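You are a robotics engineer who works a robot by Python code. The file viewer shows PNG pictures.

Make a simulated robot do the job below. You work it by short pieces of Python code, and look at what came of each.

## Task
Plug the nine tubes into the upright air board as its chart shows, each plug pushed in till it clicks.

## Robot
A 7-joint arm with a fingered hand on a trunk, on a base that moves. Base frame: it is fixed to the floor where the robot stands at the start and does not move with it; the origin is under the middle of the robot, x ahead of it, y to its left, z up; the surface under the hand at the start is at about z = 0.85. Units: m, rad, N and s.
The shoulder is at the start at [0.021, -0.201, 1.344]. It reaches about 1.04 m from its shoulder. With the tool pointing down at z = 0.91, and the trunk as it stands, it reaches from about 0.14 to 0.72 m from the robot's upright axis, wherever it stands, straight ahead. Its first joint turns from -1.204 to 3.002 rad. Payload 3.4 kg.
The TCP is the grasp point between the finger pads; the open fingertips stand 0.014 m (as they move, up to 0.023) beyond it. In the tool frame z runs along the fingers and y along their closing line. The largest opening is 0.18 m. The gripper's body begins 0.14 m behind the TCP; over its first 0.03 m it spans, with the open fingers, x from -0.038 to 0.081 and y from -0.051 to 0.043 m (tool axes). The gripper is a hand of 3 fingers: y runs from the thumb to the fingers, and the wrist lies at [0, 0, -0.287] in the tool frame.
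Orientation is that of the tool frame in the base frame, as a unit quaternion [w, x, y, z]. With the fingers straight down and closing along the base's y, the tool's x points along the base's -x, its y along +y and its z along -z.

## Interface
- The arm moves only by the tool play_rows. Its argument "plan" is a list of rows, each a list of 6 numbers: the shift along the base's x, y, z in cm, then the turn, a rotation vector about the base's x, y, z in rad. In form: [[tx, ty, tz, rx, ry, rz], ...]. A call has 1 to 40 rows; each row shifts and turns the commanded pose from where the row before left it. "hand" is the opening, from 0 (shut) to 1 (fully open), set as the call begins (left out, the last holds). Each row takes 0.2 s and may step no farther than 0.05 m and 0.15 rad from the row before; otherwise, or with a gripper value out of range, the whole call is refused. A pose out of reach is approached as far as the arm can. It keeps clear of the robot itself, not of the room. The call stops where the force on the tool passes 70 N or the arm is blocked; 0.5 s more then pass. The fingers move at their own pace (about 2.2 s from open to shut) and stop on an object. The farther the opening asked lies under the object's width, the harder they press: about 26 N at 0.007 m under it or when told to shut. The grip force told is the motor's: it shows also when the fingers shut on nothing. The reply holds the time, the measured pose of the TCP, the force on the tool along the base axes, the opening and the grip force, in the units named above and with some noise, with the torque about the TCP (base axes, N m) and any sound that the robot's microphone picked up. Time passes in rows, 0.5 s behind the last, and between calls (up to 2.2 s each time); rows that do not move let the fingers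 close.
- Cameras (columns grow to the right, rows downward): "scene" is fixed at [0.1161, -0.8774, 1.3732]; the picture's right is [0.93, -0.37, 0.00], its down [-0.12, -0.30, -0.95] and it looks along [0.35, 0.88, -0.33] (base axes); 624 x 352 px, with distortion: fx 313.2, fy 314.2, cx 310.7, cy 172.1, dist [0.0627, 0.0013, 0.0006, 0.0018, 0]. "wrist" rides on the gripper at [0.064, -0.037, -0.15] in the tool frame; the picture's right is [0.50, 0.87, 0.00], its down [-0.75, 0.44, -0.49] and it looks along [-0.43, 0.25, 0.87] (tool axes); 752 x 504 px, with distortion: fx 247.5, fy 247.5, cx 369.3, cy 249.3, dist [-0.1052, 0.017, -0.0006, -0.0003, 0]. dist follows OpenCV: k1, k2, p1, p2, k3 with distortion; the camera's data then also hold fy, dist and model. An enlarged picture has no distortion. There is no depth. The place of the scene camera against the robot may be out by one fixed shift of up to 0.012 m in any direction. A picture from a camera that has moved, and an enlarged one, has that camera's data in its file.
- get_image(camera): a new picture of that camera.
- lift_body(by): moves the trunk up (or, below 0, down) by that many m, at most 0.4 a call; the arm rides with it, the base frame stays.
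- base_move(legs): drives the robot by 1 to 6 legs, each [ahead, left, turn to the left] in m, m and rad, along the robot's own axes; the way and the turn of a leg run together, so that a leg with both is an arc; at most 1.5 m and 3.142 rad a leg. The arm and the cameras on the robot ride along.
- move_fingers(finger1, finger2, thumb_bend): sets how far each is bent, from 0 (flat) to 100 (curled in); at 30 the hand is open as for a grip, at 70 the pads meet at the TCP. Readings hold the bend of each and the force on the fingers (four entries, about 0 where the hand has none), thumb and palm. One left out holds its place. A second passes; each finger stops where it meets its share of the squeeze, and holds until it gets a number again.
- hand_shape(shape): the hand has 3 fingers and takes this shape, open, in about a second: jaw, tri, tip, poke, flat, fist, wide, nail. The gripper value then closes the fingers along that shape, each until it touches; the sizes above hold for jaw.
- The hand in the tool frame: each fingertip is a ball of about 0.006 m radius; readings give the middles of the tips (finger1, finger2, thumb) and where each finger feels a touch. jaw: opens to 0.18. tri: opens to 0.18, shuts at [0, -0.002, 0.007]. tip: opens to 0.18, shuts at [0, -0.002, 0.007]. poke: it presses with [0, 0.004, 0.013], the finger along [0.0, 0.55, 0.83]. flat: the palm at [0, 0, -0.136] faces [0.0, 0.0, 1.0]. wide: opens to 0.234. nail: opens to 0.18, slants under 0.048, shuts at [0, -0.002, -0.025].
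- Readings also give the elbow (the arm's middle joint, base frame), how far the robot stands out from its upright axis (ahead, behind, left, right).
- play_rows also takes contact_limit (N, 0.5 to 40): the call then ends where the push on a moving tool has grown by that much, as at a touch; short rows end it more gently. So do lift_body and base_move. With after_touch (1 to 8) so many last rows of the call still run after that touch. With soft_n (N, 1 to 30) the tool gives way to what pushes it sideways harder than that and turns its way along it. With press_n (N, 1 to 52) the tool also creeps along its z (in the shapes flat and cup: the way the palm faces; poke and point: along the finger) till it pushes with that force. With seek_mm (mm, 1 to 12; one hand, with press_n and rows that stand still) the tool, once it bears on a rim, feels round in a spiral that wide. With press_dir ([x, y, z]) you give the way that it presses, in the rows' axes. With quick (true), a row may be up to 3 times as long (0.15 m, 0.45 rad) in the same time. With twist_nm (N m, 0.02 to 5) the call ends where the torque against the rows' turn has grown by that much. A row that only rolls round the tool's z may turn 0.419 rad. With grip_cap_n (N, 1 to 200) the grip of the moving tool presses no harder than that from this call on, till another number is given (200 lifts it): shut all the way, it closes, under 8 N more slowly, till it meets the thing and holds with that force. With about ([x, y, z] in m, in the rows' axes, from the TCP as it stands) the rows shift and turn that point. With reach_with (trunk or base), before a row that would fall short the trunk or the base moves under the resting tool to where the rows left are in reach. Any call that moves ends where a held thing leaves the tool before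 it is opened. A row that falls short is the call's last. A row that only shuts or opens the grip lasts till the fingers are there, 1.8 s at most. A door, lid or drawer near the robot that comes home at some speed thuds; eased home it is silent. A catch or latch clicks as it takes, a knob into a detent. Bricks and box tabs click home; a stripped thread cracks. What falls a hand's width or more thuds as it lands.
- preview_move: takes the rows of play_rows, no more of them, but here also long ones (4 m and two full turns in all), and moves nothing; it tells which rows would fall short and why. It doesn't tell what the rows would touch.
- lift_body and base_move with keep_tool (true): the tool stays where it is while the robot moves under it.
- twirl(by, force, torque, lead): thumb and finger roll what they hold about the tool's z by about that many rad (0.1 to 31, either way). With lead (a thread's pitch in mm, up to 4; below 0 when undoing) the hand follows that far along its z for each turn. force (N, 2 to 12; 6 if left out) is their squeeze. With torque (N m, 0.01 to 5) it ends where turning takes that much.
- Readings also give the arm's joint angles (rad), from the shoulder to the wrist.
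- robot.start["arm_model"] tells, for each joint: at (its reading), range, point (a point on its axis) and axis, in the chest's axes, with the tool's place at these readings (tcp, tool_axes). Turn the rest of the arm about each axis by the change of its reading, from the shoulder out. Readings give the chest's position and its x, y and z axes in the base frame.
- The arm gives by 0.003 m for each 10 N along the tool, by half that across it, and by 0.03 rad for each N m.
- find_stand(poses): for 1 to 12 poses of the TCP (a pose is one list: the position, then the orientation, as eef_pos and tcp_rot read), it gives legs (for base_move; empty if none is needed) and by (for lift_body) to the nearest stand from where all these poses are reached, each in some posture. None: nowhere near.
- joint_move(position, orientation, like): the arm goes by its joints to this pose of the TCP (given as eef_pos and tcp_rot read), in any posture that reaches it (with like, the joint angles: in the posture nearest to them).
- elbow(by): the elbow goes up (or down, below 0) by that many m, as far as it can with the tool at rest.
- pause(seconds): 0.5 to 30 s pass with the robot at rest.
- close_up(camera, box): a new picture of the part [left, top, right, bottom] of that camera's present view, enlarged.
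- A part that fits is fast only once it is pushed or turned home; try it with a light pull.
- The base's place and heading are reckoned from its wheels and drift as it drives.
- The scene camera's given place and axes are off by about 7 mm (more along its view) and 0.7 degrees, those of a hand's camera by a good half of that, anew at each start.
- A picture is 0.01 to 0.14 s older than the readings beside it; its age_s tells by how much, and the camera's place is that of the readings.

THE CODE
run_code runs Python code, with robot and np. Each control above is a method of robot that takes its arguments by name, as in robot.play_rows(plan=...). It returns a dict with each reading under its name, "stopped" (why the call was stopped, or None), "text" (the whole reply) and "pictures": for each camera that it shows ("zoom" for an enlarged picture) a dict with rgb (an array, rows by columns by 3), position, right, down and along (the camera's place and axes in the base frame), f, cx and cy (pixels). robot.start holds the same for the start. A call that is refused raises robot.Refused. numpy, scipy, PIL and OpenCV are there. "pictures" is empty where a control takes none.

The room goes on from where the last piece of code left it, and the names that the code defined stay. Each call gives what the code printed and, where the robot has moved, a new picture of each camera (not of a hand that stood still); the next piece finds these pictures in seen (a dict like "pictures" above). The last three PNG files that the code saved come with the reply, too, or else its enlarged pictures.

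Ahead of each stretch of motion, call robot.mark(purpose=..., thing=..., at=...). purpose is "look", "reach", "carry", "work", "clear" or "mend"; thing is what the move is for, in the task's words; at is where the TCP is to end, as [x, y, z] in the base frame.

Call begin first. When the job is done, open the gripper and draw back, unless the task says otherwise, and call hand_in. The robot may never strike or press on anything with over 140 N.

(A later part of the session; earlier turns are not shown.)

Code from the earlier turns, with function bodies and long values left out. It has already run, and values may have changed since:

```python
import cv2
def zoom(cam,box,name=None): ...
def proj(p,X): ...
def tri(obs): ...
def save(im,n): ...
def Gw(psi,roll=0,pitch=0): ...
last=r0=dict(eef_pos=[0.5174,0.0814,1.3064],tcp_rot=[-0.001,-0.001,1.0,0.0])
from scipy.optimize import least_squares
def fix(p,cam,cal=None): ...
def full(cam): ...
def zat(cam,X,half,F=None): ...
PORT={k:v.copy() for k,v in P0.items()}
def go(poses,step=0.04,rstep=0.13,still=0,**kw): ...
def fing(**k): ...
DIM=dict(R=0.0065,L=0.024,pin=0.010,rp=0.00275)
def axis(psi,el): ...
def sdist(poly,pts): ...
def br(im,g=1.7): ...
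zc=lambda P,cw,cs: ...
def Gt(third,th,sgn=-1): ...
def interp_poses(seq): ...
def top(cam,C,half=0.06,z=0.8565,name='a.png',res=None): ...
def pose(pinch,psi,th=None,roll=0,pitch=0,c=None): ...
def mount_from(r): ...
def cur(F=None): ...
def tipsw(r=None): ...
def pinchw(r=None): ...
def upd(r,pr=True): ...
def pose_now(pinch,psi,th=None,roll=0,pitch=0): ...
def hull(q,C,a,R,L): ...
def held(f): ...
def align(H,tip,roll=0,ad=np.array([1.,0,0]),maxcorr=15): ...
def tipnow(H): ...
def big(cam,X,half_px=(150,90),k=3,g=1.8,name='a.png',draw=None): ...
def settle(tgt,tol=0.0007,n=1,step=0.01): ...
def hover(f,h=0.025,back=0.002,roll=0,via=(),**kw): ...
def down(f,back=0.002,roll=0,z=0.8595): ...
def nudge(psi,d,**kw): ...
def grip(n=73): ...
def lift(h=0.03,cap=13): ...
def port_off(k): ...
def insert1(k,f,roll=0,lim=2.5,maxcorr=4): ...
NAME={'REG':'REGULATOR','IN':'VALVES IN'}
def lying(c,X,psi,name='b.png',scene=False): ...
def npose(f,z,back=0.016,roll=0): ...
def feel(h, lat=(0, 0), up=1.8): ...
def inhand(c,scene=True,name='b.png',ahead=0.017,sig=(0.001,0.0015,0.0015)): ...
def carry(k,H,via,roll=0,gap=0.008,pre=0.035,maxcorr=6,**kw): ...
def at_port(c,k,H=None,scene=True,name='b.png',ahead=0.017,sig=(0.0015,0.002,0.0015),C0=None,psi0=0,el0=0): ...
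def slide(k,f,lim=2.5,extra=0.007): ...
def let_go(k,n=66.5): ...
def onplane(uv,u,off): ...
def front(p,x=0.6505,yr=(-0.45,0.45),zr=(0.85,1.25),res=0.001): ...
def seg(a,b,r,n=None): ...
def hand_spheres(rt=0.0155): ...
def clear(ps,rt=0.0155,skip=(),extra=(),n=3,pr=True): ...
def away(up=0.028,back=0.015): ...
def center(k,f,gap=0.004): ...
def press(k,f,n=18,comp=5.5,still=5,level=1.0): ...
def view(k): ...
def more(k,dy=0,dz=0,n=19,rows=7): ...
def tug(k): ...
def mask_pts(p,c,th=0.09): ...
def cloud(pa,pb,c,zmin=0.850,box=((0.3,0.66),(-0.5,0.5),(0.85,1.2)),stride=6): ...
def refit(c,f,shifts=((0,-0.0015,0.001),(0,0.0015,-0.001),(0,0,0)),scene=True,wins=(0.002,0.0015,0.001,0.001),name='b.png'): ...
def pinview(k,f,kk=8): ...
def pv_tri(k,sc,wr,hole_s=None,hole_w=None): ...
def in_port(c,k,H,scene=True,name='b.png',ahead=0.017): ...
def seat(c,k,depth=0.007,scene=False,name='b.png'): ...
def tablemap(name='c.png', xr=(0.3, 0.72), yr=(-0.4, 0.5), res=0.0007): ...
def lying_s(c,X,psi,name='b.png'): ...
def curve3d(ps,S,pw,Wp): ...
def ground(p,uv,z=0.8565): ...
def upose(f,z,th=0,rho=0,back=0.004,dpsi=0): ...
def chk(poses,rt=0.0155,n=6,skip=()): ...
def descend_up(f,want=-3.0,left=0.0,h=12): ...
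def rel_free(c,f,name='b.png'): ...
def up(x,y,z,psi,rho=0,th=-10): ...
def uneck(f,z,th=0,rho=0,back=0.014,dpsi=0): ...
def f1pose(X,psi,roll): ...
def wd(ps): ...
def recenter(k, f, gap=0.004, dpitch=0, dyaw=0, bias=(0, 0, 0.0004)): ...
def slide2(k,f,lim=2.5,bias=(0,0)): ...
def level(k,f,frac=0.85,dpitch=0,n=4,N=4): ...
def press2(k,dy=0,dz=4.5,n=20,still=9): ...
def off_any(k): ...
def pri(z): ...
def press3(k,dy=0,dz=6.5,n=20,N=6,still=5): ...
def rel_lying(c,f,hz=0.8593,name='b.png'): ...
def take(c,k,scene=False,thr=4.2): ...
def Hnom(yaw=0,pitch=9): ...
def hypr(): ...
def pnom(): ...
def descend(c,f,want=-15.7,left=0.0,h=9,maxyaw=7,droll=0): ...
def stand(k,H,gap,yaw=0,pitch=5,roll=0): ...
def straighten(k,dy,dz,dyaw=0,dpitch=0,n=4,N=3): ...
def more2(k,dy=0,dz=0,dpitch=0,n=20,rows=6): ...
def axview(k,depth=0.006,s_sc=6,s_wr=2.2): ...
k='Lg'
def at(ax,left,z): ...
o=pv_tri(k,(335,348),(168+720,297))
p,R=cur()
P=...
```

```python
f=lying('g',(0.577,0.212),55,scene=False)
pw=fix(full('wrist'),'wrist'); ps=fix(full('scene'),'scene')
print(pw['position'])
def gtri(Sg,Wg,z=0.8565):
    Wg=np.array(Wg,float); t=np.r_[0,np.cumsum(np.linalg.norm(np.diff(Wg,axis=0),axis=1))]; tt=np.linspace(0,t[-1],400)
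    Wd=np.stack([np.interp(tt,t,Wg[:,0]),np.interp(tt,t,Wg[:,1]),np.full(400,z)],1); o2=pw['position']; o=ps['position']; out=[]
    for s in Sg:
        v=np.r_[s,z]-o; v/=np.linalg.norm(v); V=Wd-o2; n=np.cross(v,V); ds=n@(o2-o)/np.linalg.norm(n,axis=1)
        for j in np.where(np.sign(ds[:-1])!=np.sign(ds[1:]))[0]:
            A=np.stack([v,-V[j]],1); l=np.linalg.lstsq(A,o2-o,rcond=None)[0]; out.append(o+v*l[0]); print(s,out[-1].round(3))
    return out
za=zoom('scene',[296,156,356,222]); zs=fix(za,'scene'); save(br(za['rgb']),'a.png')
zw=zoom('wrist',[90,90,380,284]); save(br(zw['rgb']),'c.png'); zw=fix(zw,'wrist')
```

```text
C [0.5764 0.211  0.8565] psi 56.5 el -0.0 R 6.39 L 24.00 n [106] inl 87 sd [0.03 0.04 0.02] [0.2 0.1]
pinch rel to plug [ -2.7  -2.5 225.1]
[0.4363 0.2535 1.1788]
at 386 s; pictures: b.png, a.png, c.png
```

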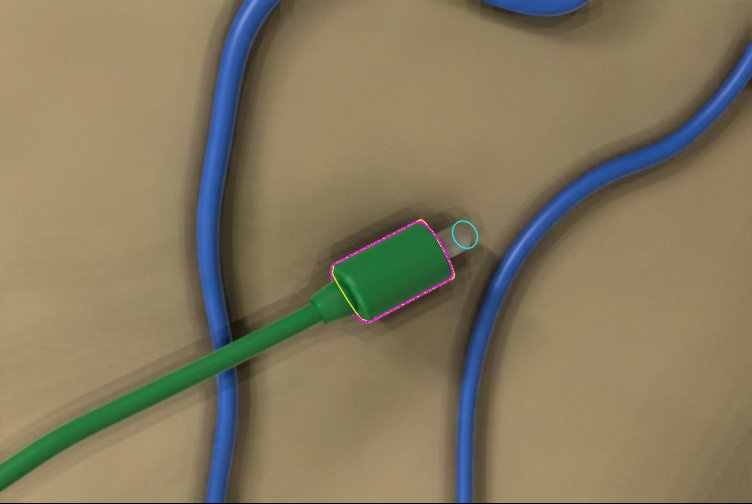

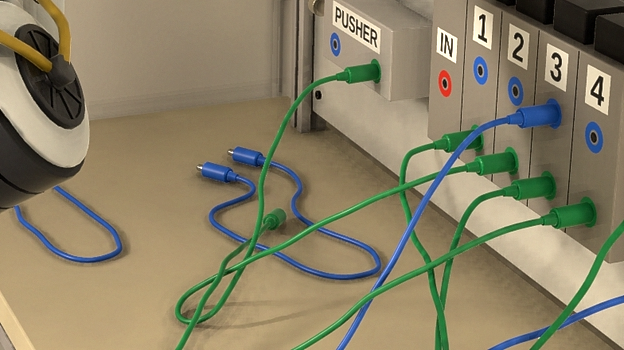

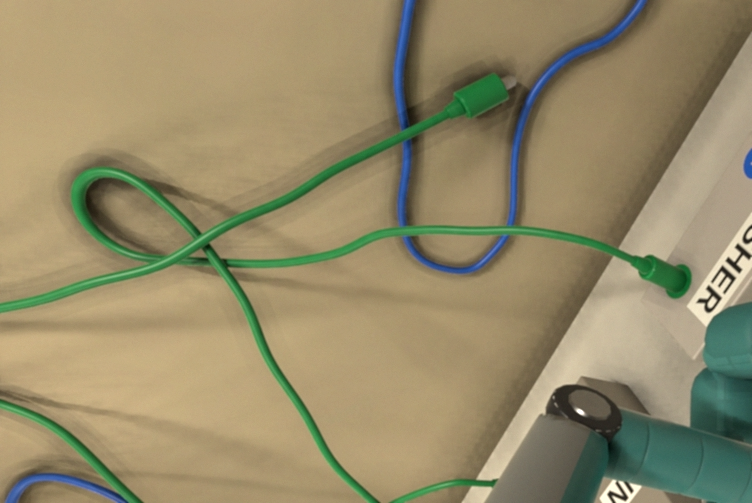

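```python
S=[(335,77),(310,88),(295,105),(280,135),(268,162),(261,190),(260,220),(252,248),(240,270),(225,297),(205,320)]
Wp=[(638,263),(600,247),(560,236),(510,231),(450,230),(400,231),(375,236),(345,250),(300,260),(250,264),(200,261),(150,259),(120,249),(90,228),(77,200)]
o=curve3d(zs,S,zw,Wp); T3=np.array([x[0] for x in o if x])
def dens(T,n=120):
    t=np.r_[0,np.cumsum(np.linalg.norm(np.diff(T,axis=0),axis=1))]; tt=np.linspace(0,t[-1],n); return np.stack([np.interp(tt,t,T[:,j]) for j in range(3)],1)
def tclear(ps,T,rt=0.0155,n=4):
    S_,names=hand_spheres(rt); p,R=ps; W=p+S_[:,:3]@R.T; Q=dens(T)
    D=np.linalg.norm(W[:,None]-Q[None],axis=2)-S_[:,3:4]-0.002; out={}
    for i,nm in enumerate(names):
        j=D[i].argmin()
        if nm not in out or D[i,j]<out[nm][0]: out[nm]=(D[i,j],Q[j])
    return [(nm,round(v[0]*1000),v[1].round(3).tolist()) for nm,v in sorted(out.items(),key=lambda x:x[1][0])[:n]]
for z in (0.86,0.88,0.90,0.93):
    print(z,tclear(npose(f,z),T3)); clear(npose(f,z))
```

```text
[335  77] [[0.616, 0.197, 0.973]]
[310  88] [[0.595, 0.194, 0.968]]
[295 105] [[0.58, 0.187, 0.958]]
[280 135] [[0.562, 0.172, 0.943]]
[268 162] [[0.546, 0.158, 0.929]]
[261 190] [[0.534, 0.14, 0.916]]
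[260 220] [[0.525, 0.12, 0.902]]
[252 248] [[0.512, 0.103, 0.89]]
[240 270] [[0.499, 0.092, 0.88]]
[225 297] [[0.483, 0.079, 0.868]]
[205 320] [[0.467, 0.074, 0.856]]
0.86 [('thprox', -6, [0.516, 0.108, 0.893]), ('thmid', 16, [0.521, 0.114, 0.898]), ('thtip', 17, [0.563, 0.173, 0.944]), ('palm', 30, [0.519, 0.112, 0.896])]
   clear [(46, 'Pgtube', 'thtip'), (61, '1gtube', 'palm'), (61, 'valve', 'f2prox')]
0.88 [('thprox', -6, [0.525, 0.12, 0.902]), ('thmid', 0, [0.53, 0.132, 0.91]), ('thtip', 3, [0.56, 0.17, 0.941]), ('f2mid', 25, [0.558, 0.169, 0.94])]
   clear [(29, 'Pgtube', 'thtip'), (50, 'Pgplug', 'thtip'), (57, 'valve', 'f2prox')]
0.9 [('thmid', -3, [0.546, 0.158, 0.929]), ('thprox', -3, [0.53, 0.131, 0.909]), ('thtip', -2, [0.567, 0.176, 0.947]), ('f2mid', 17, [0.566, 0.175, 0.946])]
   clear [(17, 'Pgtube', 'thtip'), (43, 'Pgplug', 'thtip'), (57, 'valve', 'f2prox')]
0.93 [('f2thim', 2, [0.575, 0.183, 0.954]), ('f2dist', 4, [0.573, 0.182, 0.953]), ('f2mid', 12, [0.576, 0.184, 0.955]), ('thtip', 18, [0.577, 0.185, 0.956])]
   clear [(19, 'Pgtube', 'thtip'), (35, 'Pgplug', 'f2thim'), (54, 'P', 'f2mid')]
at 386 s; pictures: none, as the robot has not moved
```

```python
robot.mark(purpose='mend',thing='fallen green plug for LIFTER',at=[0.565,0.195,0.86])
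fing(finger1=66.5,finger2=66.5)
G=Gw(f['psi'])
def at(ax,left,z,dpsi=0,roll=0): X=f['C']+G@np.array([ax,left,0])/1000; X[2]=z; return pose(X,f['psi']+dpsi,roll=roll,c=np.array([0,0.0078,0.0072]))
P=[at(-22,36,0.99,-15),at(-18,34,0.915),at(-17,18,0.888),at(-17,0,0.882)]
print([wd(x) for x in P]); 
for x in P: print(tclear(x,T3,n=2))
if chk(P):
    go(P,step=0.03,still=1); f=lying('g',f['C'][:2],f['psi']); tablemap()
```

```text
t 387.3 stop None pos [0.572, 0.2068, 1.0846] F [-0.29, 0.13, 0.09] M [0.04, -0.02, 0.01] bend [66.0, 66.0, 100.0] ff [0.0, 0.1, 0.0, 0.1, 0.0, 0.0] grip 0.1
[0.464, 0.514, 0.535, 0.546]
[('f2thim', 39, [0.58, 0.187, 0.958]), ('f2dist', 42, [0.58, 0.187, 0.958])]
[('f2mid', -2, [0.565, 0.174, 0.945]), ('f2dist', 1, [0.565, 0.174, 0.945])]
[('f2mid', 5, [0.557, 0.168, 0.939]), ('thmid', 11, [0.537, 0.144, 0.919])]
[('thprox', -6, [0.525, 0.12, 0.902]), ('thmid', -2, [0.532, 0.137, 0.914])]
   min clearance per leg [39, 30, 37, 29]
   every row is in reach
t 390.2 stop None pos [0.5616, 0.188, 0.8801] F [0.3, 0.4, 0.2] M [-0.03, 0.02, 0.02] bend [66.0, 66.0, 100.0] ff [0.1, 0.0, 0.0, 0.0, 0.0, 0.0] grip 0.0
   err mm [ 0.7  1.6 -0.1] deg [-0.24 -0.2  -0.18] q [0.583, 0.325, -1.211, 1.772, 0.405, -0.833, 0.318]
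C [0.5779 0.2151 0.8565] psi 57.6 el -0.0 R 6.40 L 24.00 n [75] inl 57 sd [0.07 0.08 0.02] [0.3 0.1]
pinch rel to plug [-19.7  -0.3  25.2]
at 390 s; pictures: scene, wrist, b.png, c.png
```

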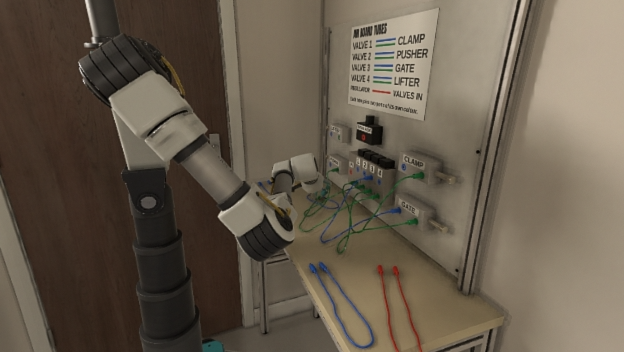

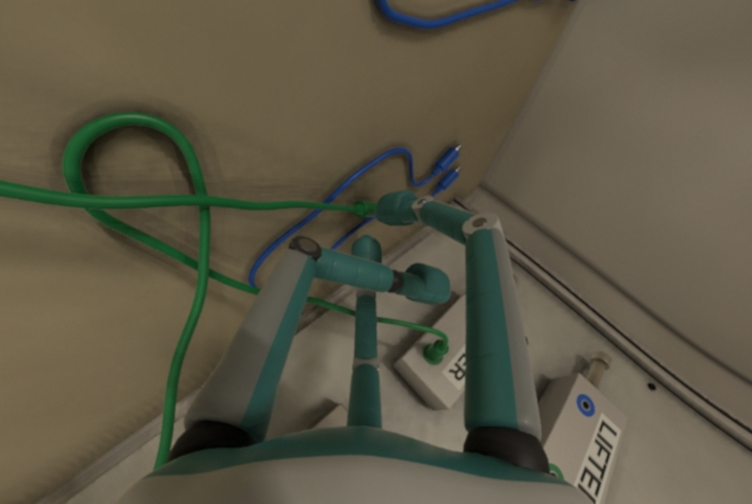

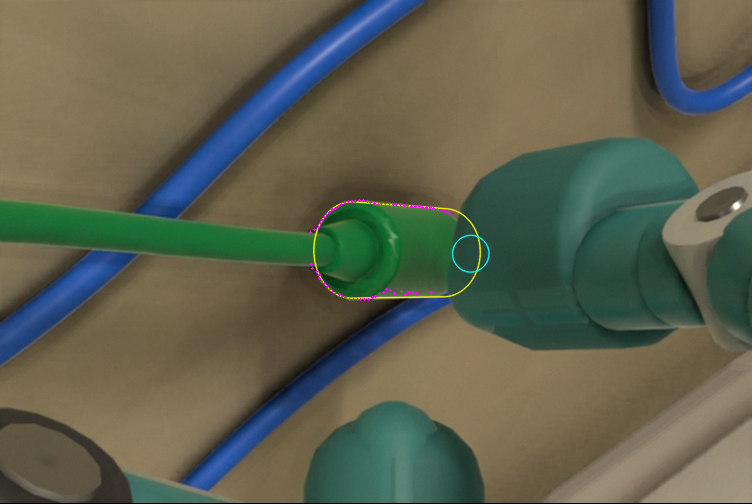

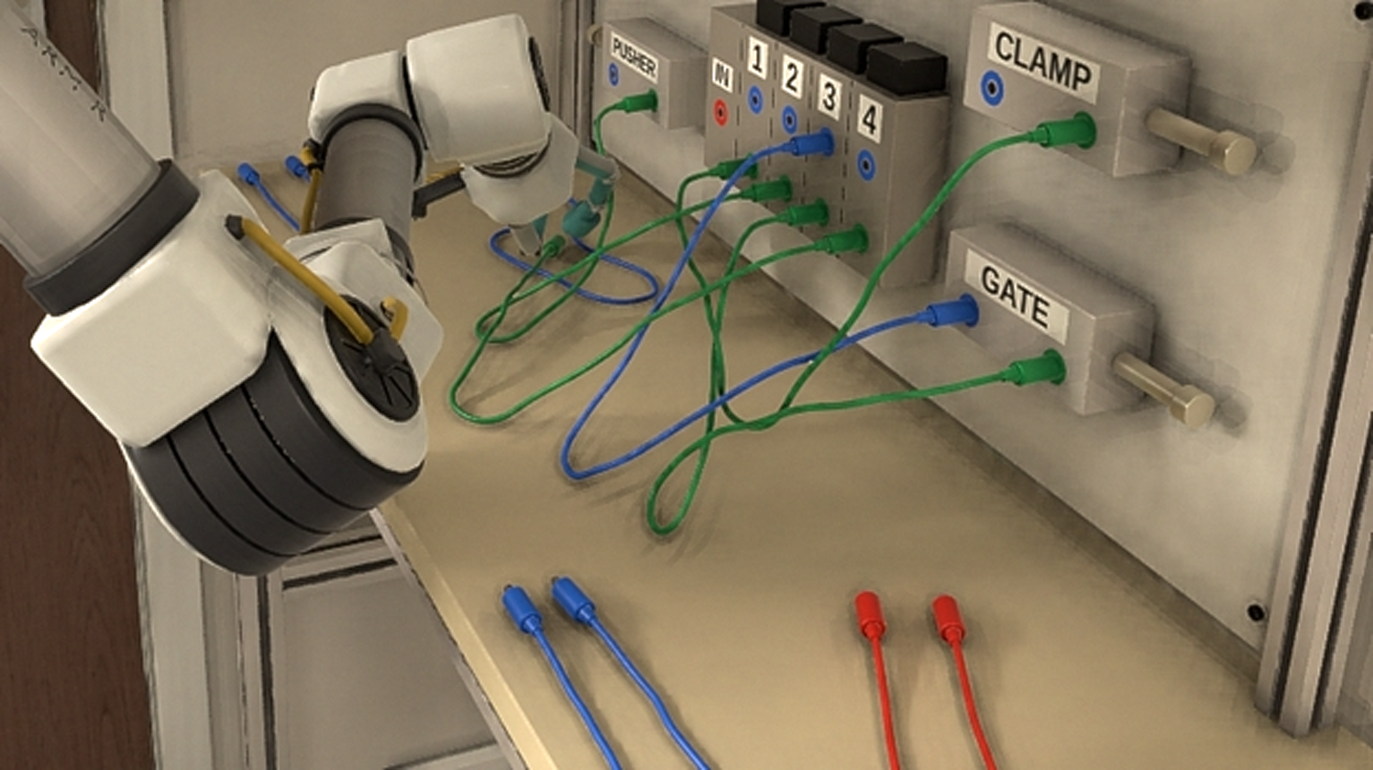

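```python
e=descend('g',f,want=-16.5)
```

```text
t 390.9 stop None pos [0.5629, 0.1912, 0.8658] F [0.2, -0.8, 0.1] M [-0.02, -0.03, 0.02] bend [66.0, 66.0, 100.0] ff [0.0, 0.0, 0.1, 0.0, 0.0, 0.1] grip 0.1
   now [-17.5  -1.   10. ]
t 393.9 stop stopped in row 12: the held thing left the tool; the commanded pose is now the measured one pos [0.5627, 0.1898, 0.8557] F [0.2, 0.1, -0.2] M [0.0, -0.01, -0.03] bend [66.0, 66.0, 100.0] ff [0.0, 0.0, 0.0, 0.0, 0.0, 0.0] grip 0.1
   extra {'a touch in row 8; it went on from row 12': '', 'stopped in row 12': 'the held thing left the tool; the commanded pose is now the measured one'}
   tips [[0.0144, 0.0081, 0.0074], [-0.013, 0.0082, 0.0061]] [0.8572 0.8583]
C [0.5786 0.216  0.8544] psi 69.1 el -0.0 R 6.40 L 24.00 n [58] inl 37 sd [0.1  0.1  0.02] [0.6 0.1]
   pinch rel to plug [-18.4   4.    2.8] pinch z 0.8572 yaw diff -11.5
at 394 s; pictures: scene, wrist, b.png
```

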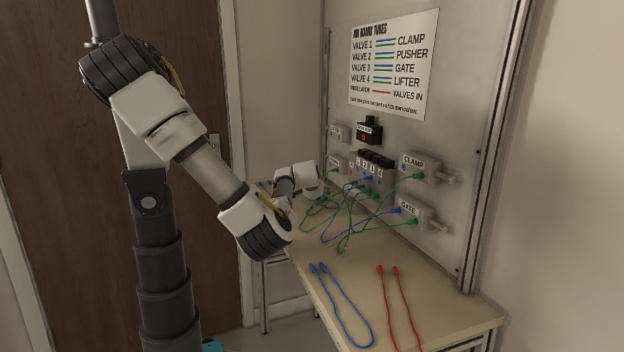

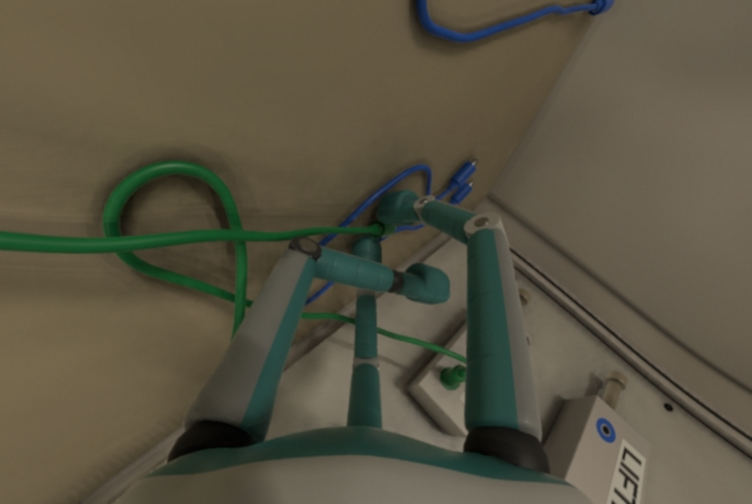

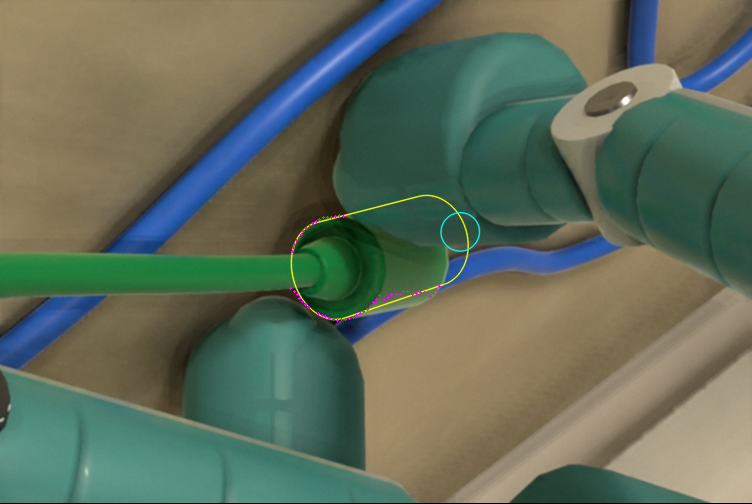

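```python
p,R=cur(); pw_=pnom()
pz=zat('wrist',f['C'],0.025); q=fix(pz,'wrist')
im=cv2.resize(br(q['rgb'],2.0)[150:370,220:520],None,fx=4,fy=4,interpolation=cv2.INTER_CUBIC)
save(im,'a.png'); hypr()
```

```text
hand yaw,pitch,roll [57.7  0.2 -0.3]
at 394 s; pictures: a.png
```

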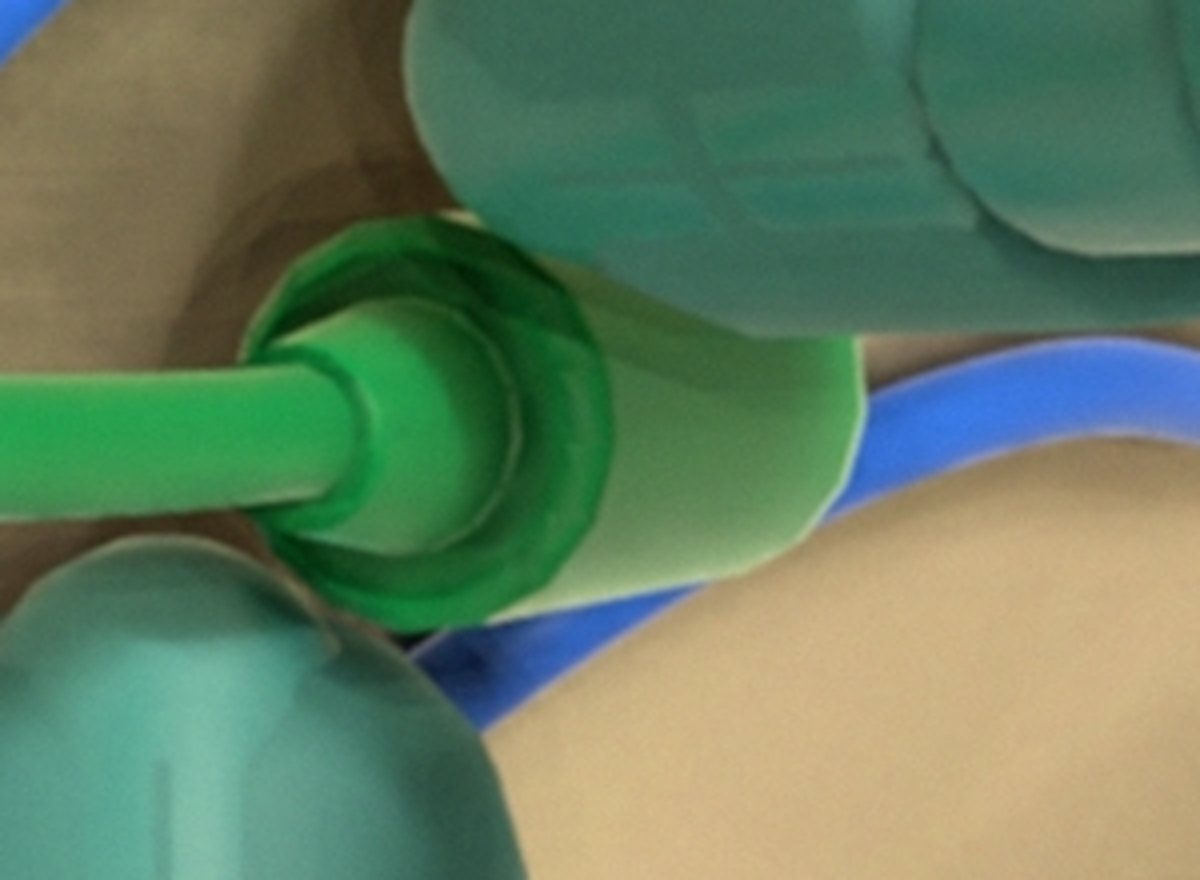

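```python
def mfit(q,pts,neck,C0,psi0,el0,ztab=None,LN=0.0198):
    pts=np.array(pts,float); ppm=q['f']/((C0-q['position'])@q['along'])
    def res(z):
        a=axis(z[3],z[4]); o=list(sdist(hull(q,z[:3],a,DIM['R'],DIM['L']),pts)/1.0)
        if neck is not None: o+=list((proj(q,z[:3]-a*LN)[0]-neck)/1.0)
        if ztab is not None: o+=[(z[2]-abs(a[2])*0.0115-DIM['R']*np.cos(z[4])-ztab)/0.0007]
        return np.array(o)
    o=least_squares(res,np.r_[C0,np.radians([psi0,el0])],x_scale=[1e-3]*3+[0.05]*2); z=o.x
    print('res',o.fun.round(1)); return dict(C=z[:3],psi=np.degrees(z[3]),el=np.degrees(z[4]),a=axis(z[3],z[4]))
cv=lambda P_: (np.array(P_,float)+0.5)/4-0.5+[220,150]
g=mfit(q,cv([(248,345),(290,265),(355,225),(430,213),(270,545),(325,605),(410,630),(490,622),(600,603),(740,575),(805,538),(845,480),(865,400),(860,340)]),cv((300,440)),f['C'],58,-5,ztab=pw_[2]-0.0093)
print(g, 'pinch rel',(Gw(g['psi']).T@(pw_-g['C'])*1000).round(1), 'neck rel pinch',(Gw(57.7).T@(g['C']-g['a']*0.016-pw_)*1000).round(1))
```

```text
res [-0.5  1.2  0.6  0.3  0.2  1.2 -0.2 -0.2  0.3  0.3  0.4 -0.2  0.   0.6 -0.9 -0.5  2.1]
{'C': array([0.5742, 0.2108, 0.8571]), 'psi': np.float64(53.28675897206143), 'el': np.float64(-6.988977490369766), 'a': array([ 0.5934,  0.7957, -0.1217])} pinch rel [-11.9  -1.6   0.1] neck rel pinch [-3.8  1.9  1.9]
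at 394 s; pictures: none, as the robot has not moved
```

```python
g2=mfit(q,cv([(248,345),(290,265),(355,225),(430,213),(270,545),(325,605),(410,630),(490,622),(600,603),(740,575),(805,538),(845,480),(865,400),(860,340)]),cv((300,440)),f['C'],58,-5,ztab=pw_[2]-0.0113)
print(g2,'neck rel pinch',(Gw(57.7).T@(g2['C']-g2['a']*0.016-pw_)*1000).round(1))
big('scene',g['C']-g['a']*0.012,(65,45),7,name='a.png',draw=list(tipsw()[:2])+[g['C']-g['a']*0.0198]);
```

```text
res [-0.2  1.6  1.   0.8  0.5  1.4  0.2  0.2  0.6  0.4  0.5 -0.1  0.3  0.9 -1.4 -0.5  4.1]
{'C': array([0.5754, 0.2117, 0.8565]), 'psi': np.float64(53.50303745220024), 'el': np.float64(-6.635164204710759), 'a': array([ 0.5908,  0.7985, -0.1155])} neck rel pinch [-2.4  1.3  1.1]
at 394 s; pictures: a.png
```

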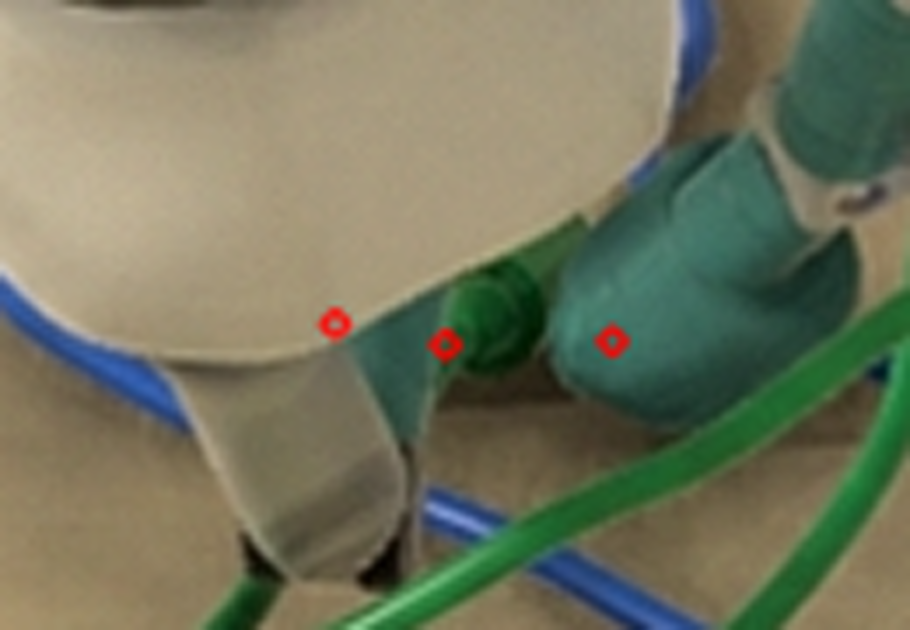

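```python
X=g['C']-g['a']*0.012
psz=fix(zat('scene',X,0.02),'scene'); u,v=proj(psz,X)[0].astype(int)
cs=lambda P_:(np.array(P_,float)+0.5)/7-0.5+[u-65,v-45]
for s_,w_ in (((492,318),(428,420)),((462,332),(300,440))):
    o=tri([(psz,cs(s_)),(q,cv(w_))]); print((Gw(57.7).T@(o[0]-pw_)*1000).round(1),o[1])
```

```text
[ 5.9 -0.1 -0.6] [0.00016007562750271052, 0.00016007562750272255]
[-4.9  1.1  1.9] [0.0006613691404219825, 0.0006613691404219014]
at 394 s; pictures: 2266_zoom.png
```

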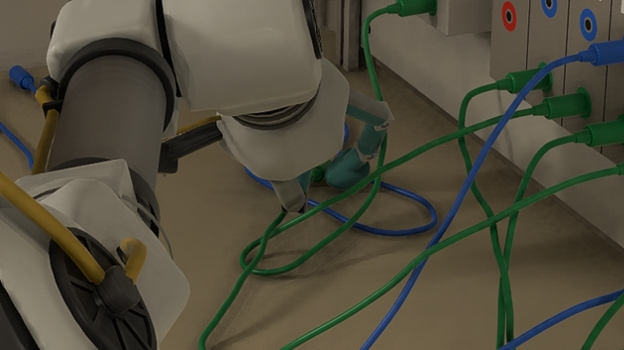

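```python
ok=grip(73)
robot.mark(purpose='carry',thing='green tube plug to port '+NAME[k],at=[float(x) for x in PORT[k]-[0.04,0,0]])
if ok:
    G=Gw(57.7); rows=[[0,0,0.25,0,0,0],[0,0,0.55,0,0,0]]+[[*(G@np.array([0,0.5,0.85])),0,0,0]]*2
    upd(robot.play_rows(plan=[[float(x) for x in r_] for r_ in rows],grip_cap_n=12)); print(last['fingertips'][:2])
    f=inhand('g',scene=True)
```

```text
t 394.9 stop None pos [0.5627, 0.191, 0.857] F [0.1, 0.41, 1.74] M [0.01, -0.05, -0.01] bend [69.0, 69.0, 100.0] ff [5.7, 4.9, 0.1, 0.1, 0.0, 0.0] grip 5.2
   extra {'touch': [[0.0074, 0.0045, 0.0082], [-0.0055, 0.004, 0.0086], None]}
   tips [[0.0088, 0.0043, 0.0066], [-0.0089, 0.0033, 0.0062]] [0.8564 0.856 ]
t 396.1 stop stopped in row 4: the held thing left the tool; the commanded pose is now the measured one pos [0.5624, 0.191, 0.863] F [-0.5, 0.2, 0.9] M [-0.03, -0.02, -0.02] bend [71.0, 71.0, 100.0] ff [0.1, 0.1, 0.0, 0.0, 0.0, 0.0] grip 0.1
   extra {'stopped in row 4': 'the held thing left the tool; the commanded pose is now the measured one'}
[[0.0021, 0.0017, 0.0046], [-0.0026, 0.0011, 0.004]]
C [0.5774 0.2097 0.8633] psi 43.3 el -4.2 R 6.40 L 24.00 n [20, 16] inl 23 sd [0.4  0.38 0.16] [0.9 0.6]
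   neck rel to pinch mm [3.4 2.1 3.5] yaw -14.3 pitch -4.2
at 396 s; pictures: scene, wrist, b.png
```

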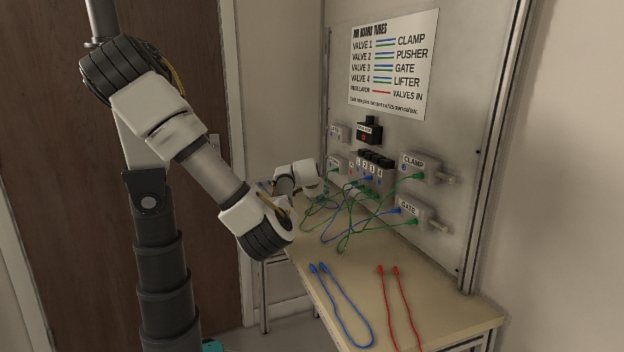

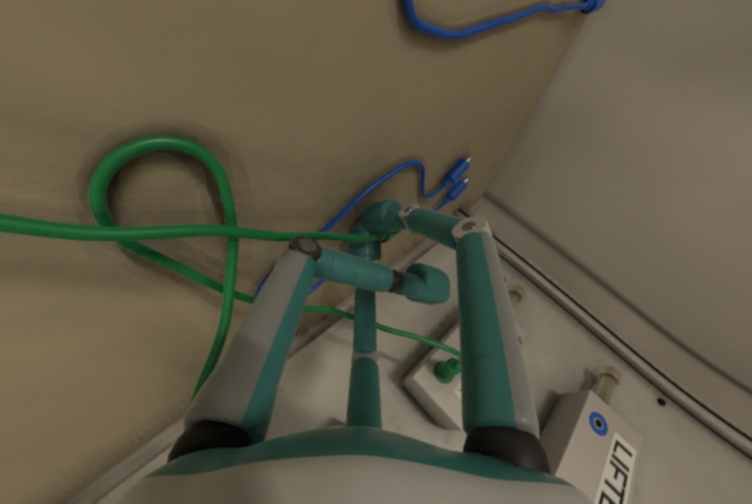

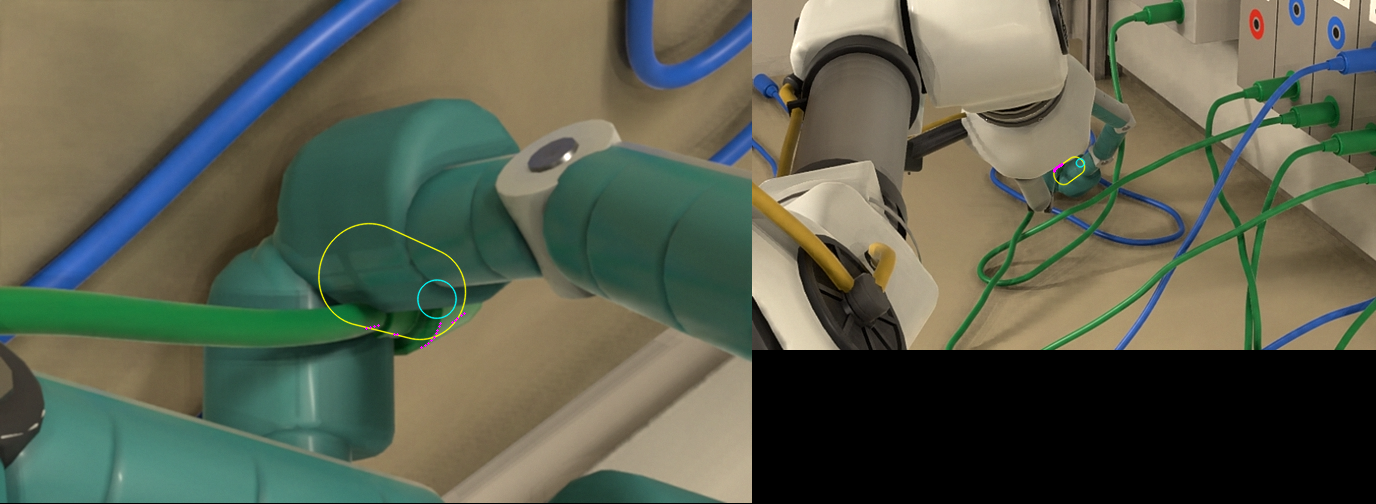

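```python
robot.mark(purpose='mend',thing='green plug for LIFTER, squeezed out of the pinch',at=[0.57,0.20,0.86])
fing(finger1=66,finger2=66)
pz=zat('wrist',f['C']+[0.005,0.005,-0.005],0.025); q=fix(pz,'wrist')
save(cv2.resize(br(q['rgb'],2.0)[130:370,200:540],None,fx=3.5,fy=3.5,interpolation=cv2.INTER_CUBIC),'a.png')
big('scene',pnom(),(65,45),7,name='b.png',draw=list(tipsw()[:2])); print(pnom())
```

```text
t 397.0 stop None pos [0.5621, 0.1914, 0.8629] F [0.02, 0.22, -0.04] M [0.01, 0.03, -0.05] bend [66.0, 66.0, 100.0] ff [0.0, 0.1, 0.1, 0.0, 0.0, 0.0] grip 0.0
[0.568  0.1998 0.864 ]
at 397 s; pictures: scene, wrist, a.png, b.png
```

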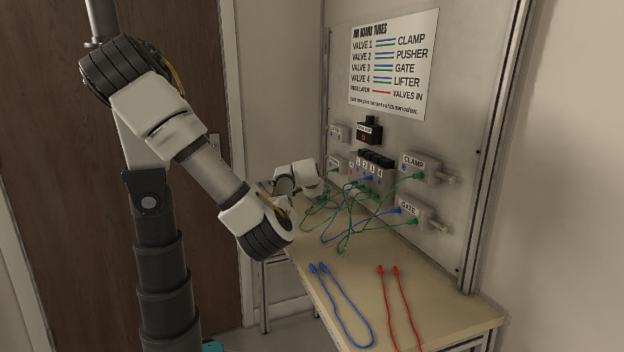

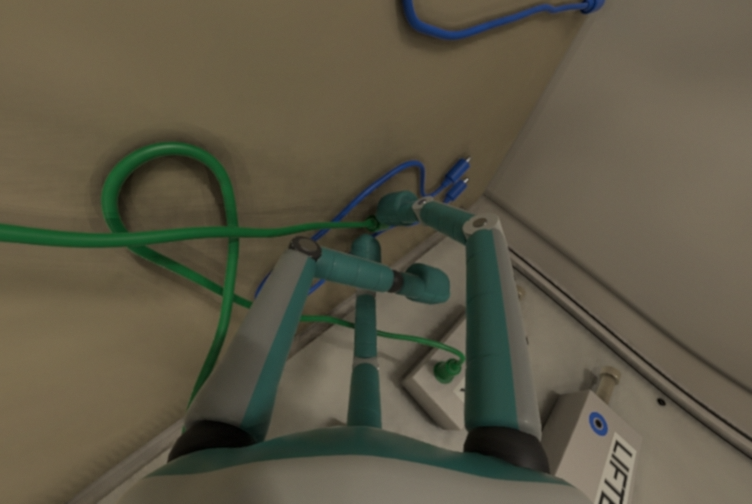

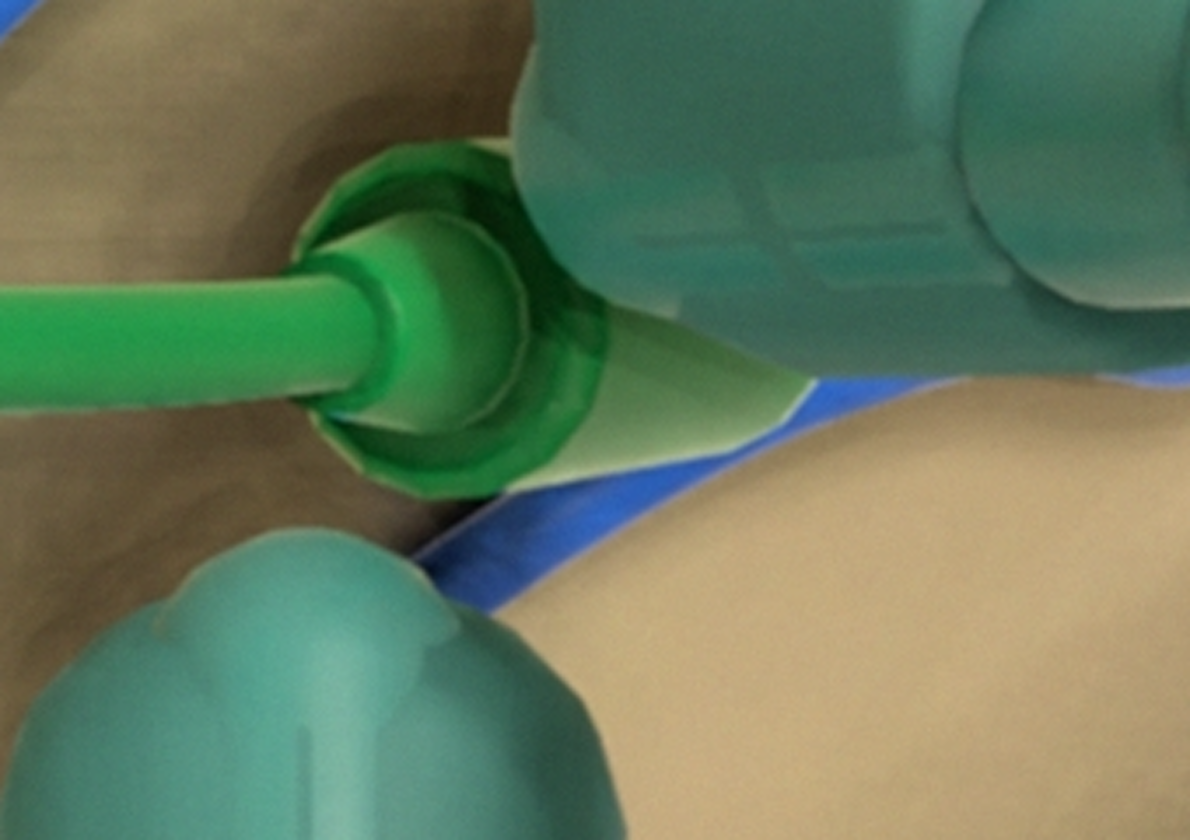

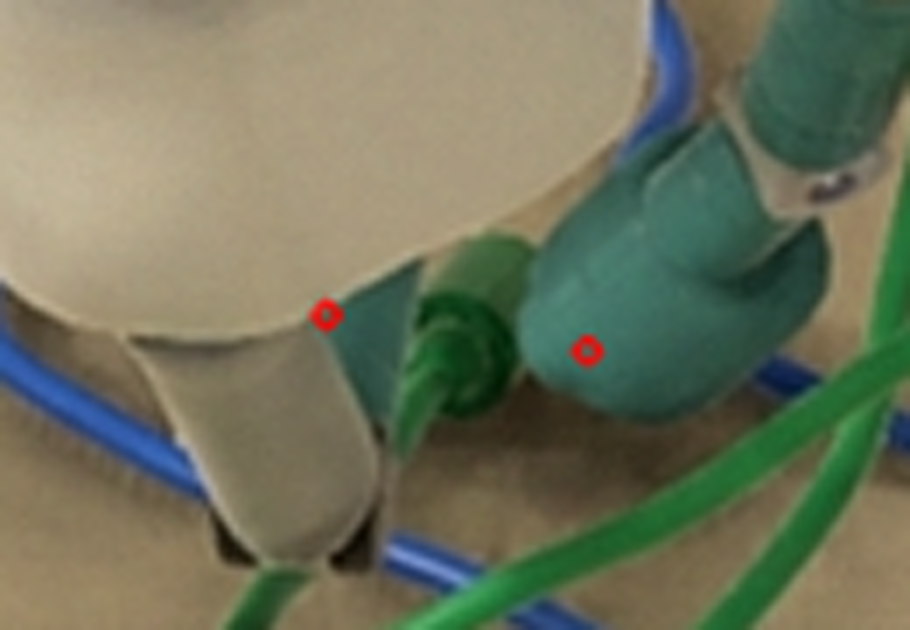

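```python
cv=lambda P_: (np.array(P_,float)+0.5)/3.5-0.5+[200,130]
pw_=pnom()
g=mfit(q,cv([(297,243),(335,183),(395,146),(460,139),(505,138),(315,420),(362,475),(430,498),(505,492),(620,472),(735,450),(783,422),(812,383)]),cv((335,338)),f['C'],58,-5,ztab=0.8497)
print(g,'pinch rel',(Gw(g['psi']).T@(pw_-g['C'])*1000).round(1))
psz=fix(zat('scene',pw_,0.02),'scene'); u,v=proj(psz,pw_)[0].astype(int)
for t in (0.0115,0.0198,-0.012): print((proj(psz,g['C']-g['a']*t)[0]-[u-65,v-45]+0.5)*7)
```

```text
res [ 0.3  0.7  0.5 -0.1 -0.3 -0.6  0.5 -0.6 -0.5 -0.   0.4  0.5 -0.3 -0.4 -1.1  0.2]
{'C': array([0.5734, 0.211 , 0.8577]), 'psi': np.float64(54.14514236917888), 'el': np.float64(-7.784450383789622), 'a': array([ 0.5803,  0.803 , -0.1354])} pinch rel [-12.2  -2.2   6.2]
[438.9041 363.728 ]
[419.4182 385.968 ]
[492.7822 302.2351]
at 397 s; pictures: 2288_zoom.png
```

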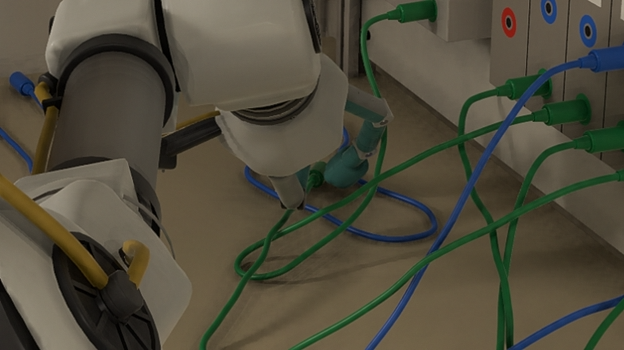

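```python
nudge(57.7,[-0.4,1.6,-2.2]); print(pnom())
pz=zat('wrist',g['C'],0.025); q=fix(pz,'wrist'); pw_=pnom()
ok=grip(73)
pz=zat('wrist',g['C'],0.025); q=fix(pz,'wrist')
save(cv2.resize(br(q['rgb'],2.0)[130:370,200:540],None,fx=3.5,fy=3.5,interpolation=cv2.INTER_CUBIC),'a.png')
big('scene',pnom(),(65,45),7,name='b.png',draw=list(tipsw()[:2]));
```

```text
t 397.6 stop None pos [0.5613, 0.1898, 0.8621] F [0.3, -0.3, -0.1] M [0.02, -0.01, -0.04] bend [66.0, 66.0, 100.0] ff [0.0, 0.0, 0.0, 0.0, 0.1, 0.1] grip 0.0
[0.5663 0.2    0.8626]
t 398.6 stop None pos [0.5613, 0.1899, 0.8619] F [0.08, 0.3, 0.34] M [0.0, -0.04, 0.01] bend [69.0, 69.0, 100.0] ff [4.7, 4.8, 0.0, 0.0, 0.0, 0.0] grip 4.7
   extra {'touch': [[0.0063, 0.0052, 0.0119], [-0.0059, 0.0048, 0.012], None]}
   tips [[0.0098, 0.0013, 0.0059], [-0.0094, 0.0032, 0.006]] [0.8584 0.8599]
at 399 s; pictures: scene, wrist, a.png, b.png
```

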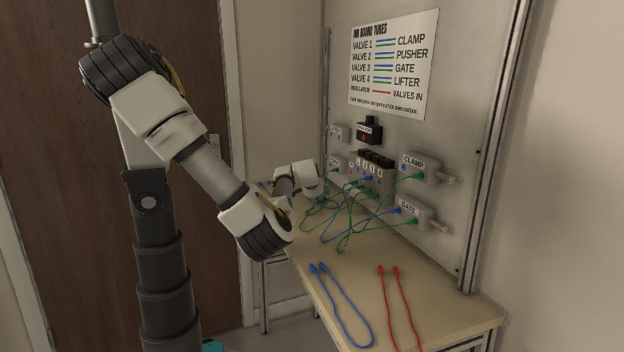

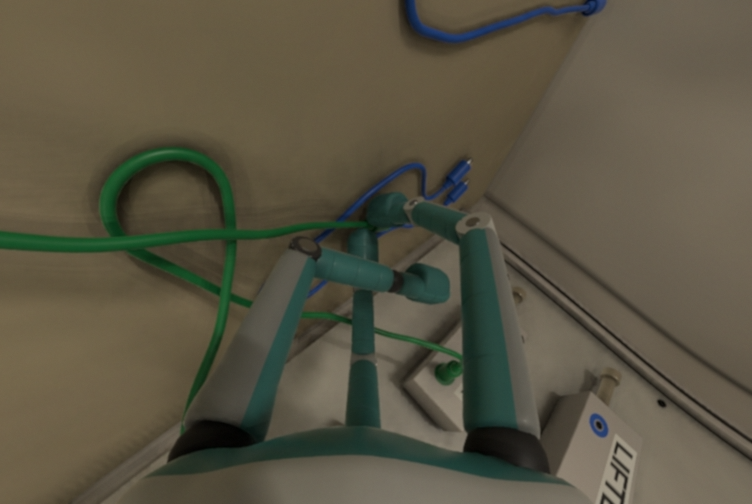

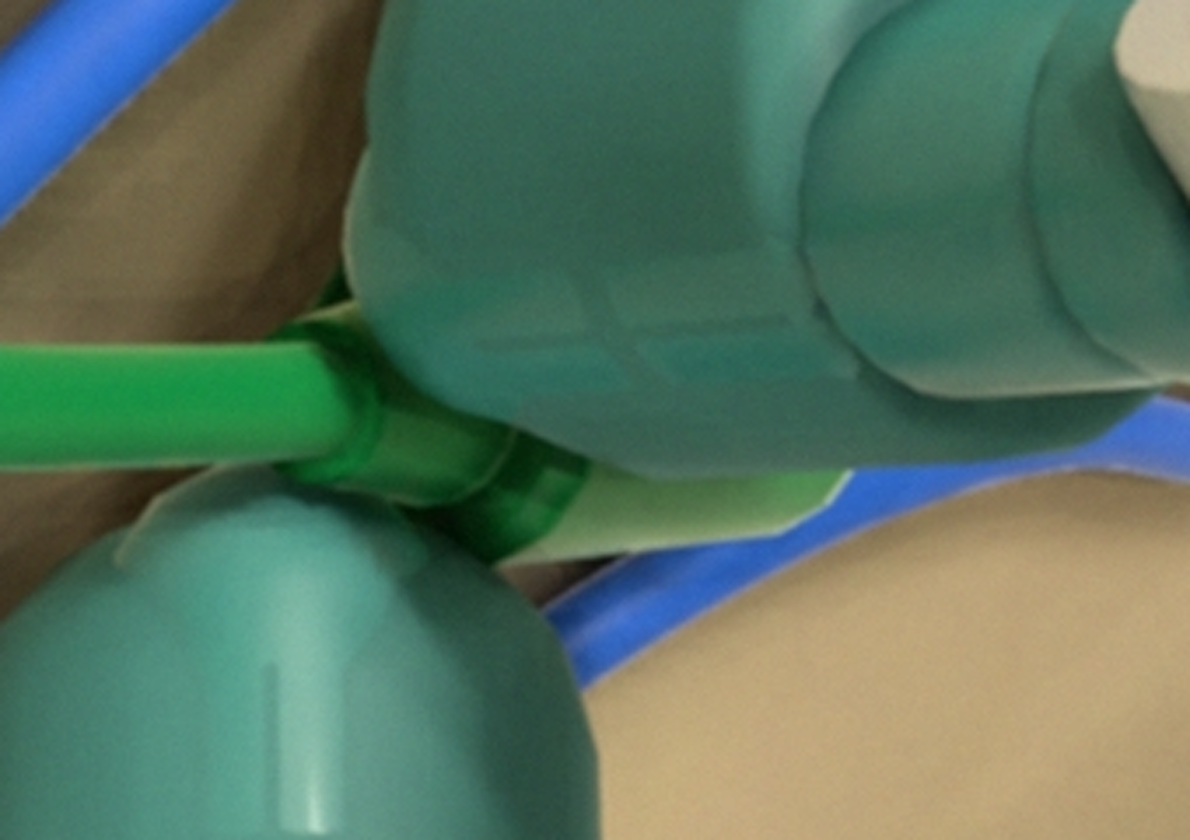

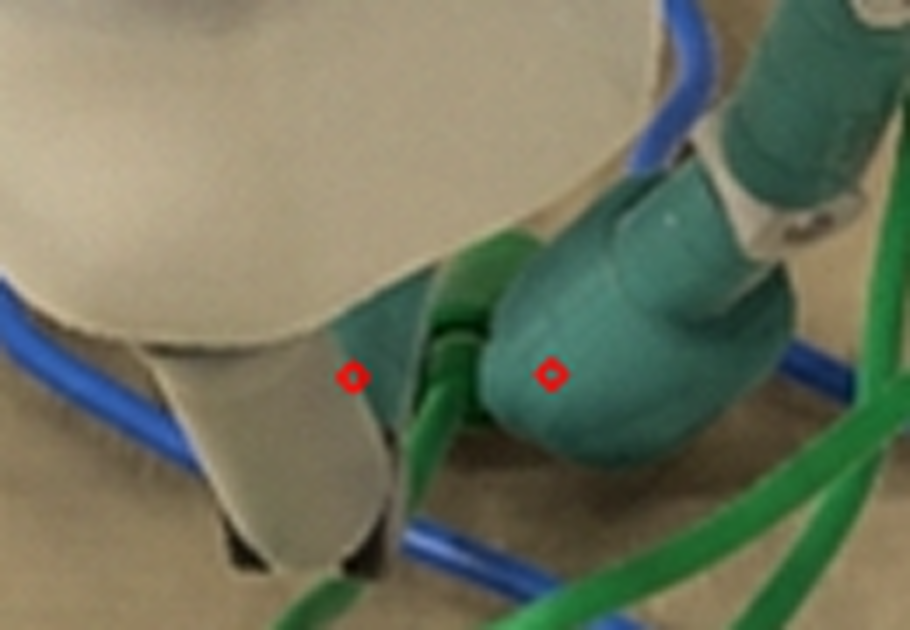

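```python
robot.mark(purpose='carry',thing='green tube plug to port '+NAME[k],at=[float(x) for x in PORT[k]-[0.04,0,0]])
G=Gw(57.7); rows=[[0,0,0.25,0,0,0],[0,0,0.55,0,0,0]]+[[*(G@np.array([0,0.5,0.85])),0,0,0]]*2
upd(robot.play_rows(plan=[[float(x) for x in r_] for r_ in rows],grip_cap_n=12)); print(last['fingertips'][:2])
def wz(X=None,name='a.png'):
    global q
    pz=zat('wrist',pnom() if X is None else X,0.025); q=fix(pz,'wrist')
    save(cv2.resize(br(q['rgb'],2.0)[130:370,240:580],None,fx=3,fy=3,interpolation=cv2.INTER_CUBIC),name)
wz(); f=inhand('g',scene=False)
big('scene',pnom(),(65,45),7,name='c.png',draw=list(tipsw()[:2]));
```

```text
t 400.1 stop None pos [0.5518, 0.1962, 0.8858] F [-0.3, -0.7, -0.2] M [0.02, 0.0, -0.02] bend [69.0, 69.0, 100.0] ff [4.7, 4.8, 0.1, 0.1, 0.0, 0.0] grip 4.9
   extra {'touch': [[0.006, 0.0055, 0.0114], [-0.0058, 0.0039, 0.0119], None]}
[[0.0098, 0.0013, 0.0059], [-0.0094, 0.0032, 0.006]]
C [0.563  0.2167 0.8819] psi 61.1 el -1.6 R 6.40 L 24.00 n [30] inl 17 sd [1.1  0.64 0.67] [2.4 2. ]
   neck rel to pinch mm [ 0.1  0.6 -2.7] yaw 3.5 pitch -1.5
at 400 s; pictures: scene, wrist, a.png, b.png, c.png
```

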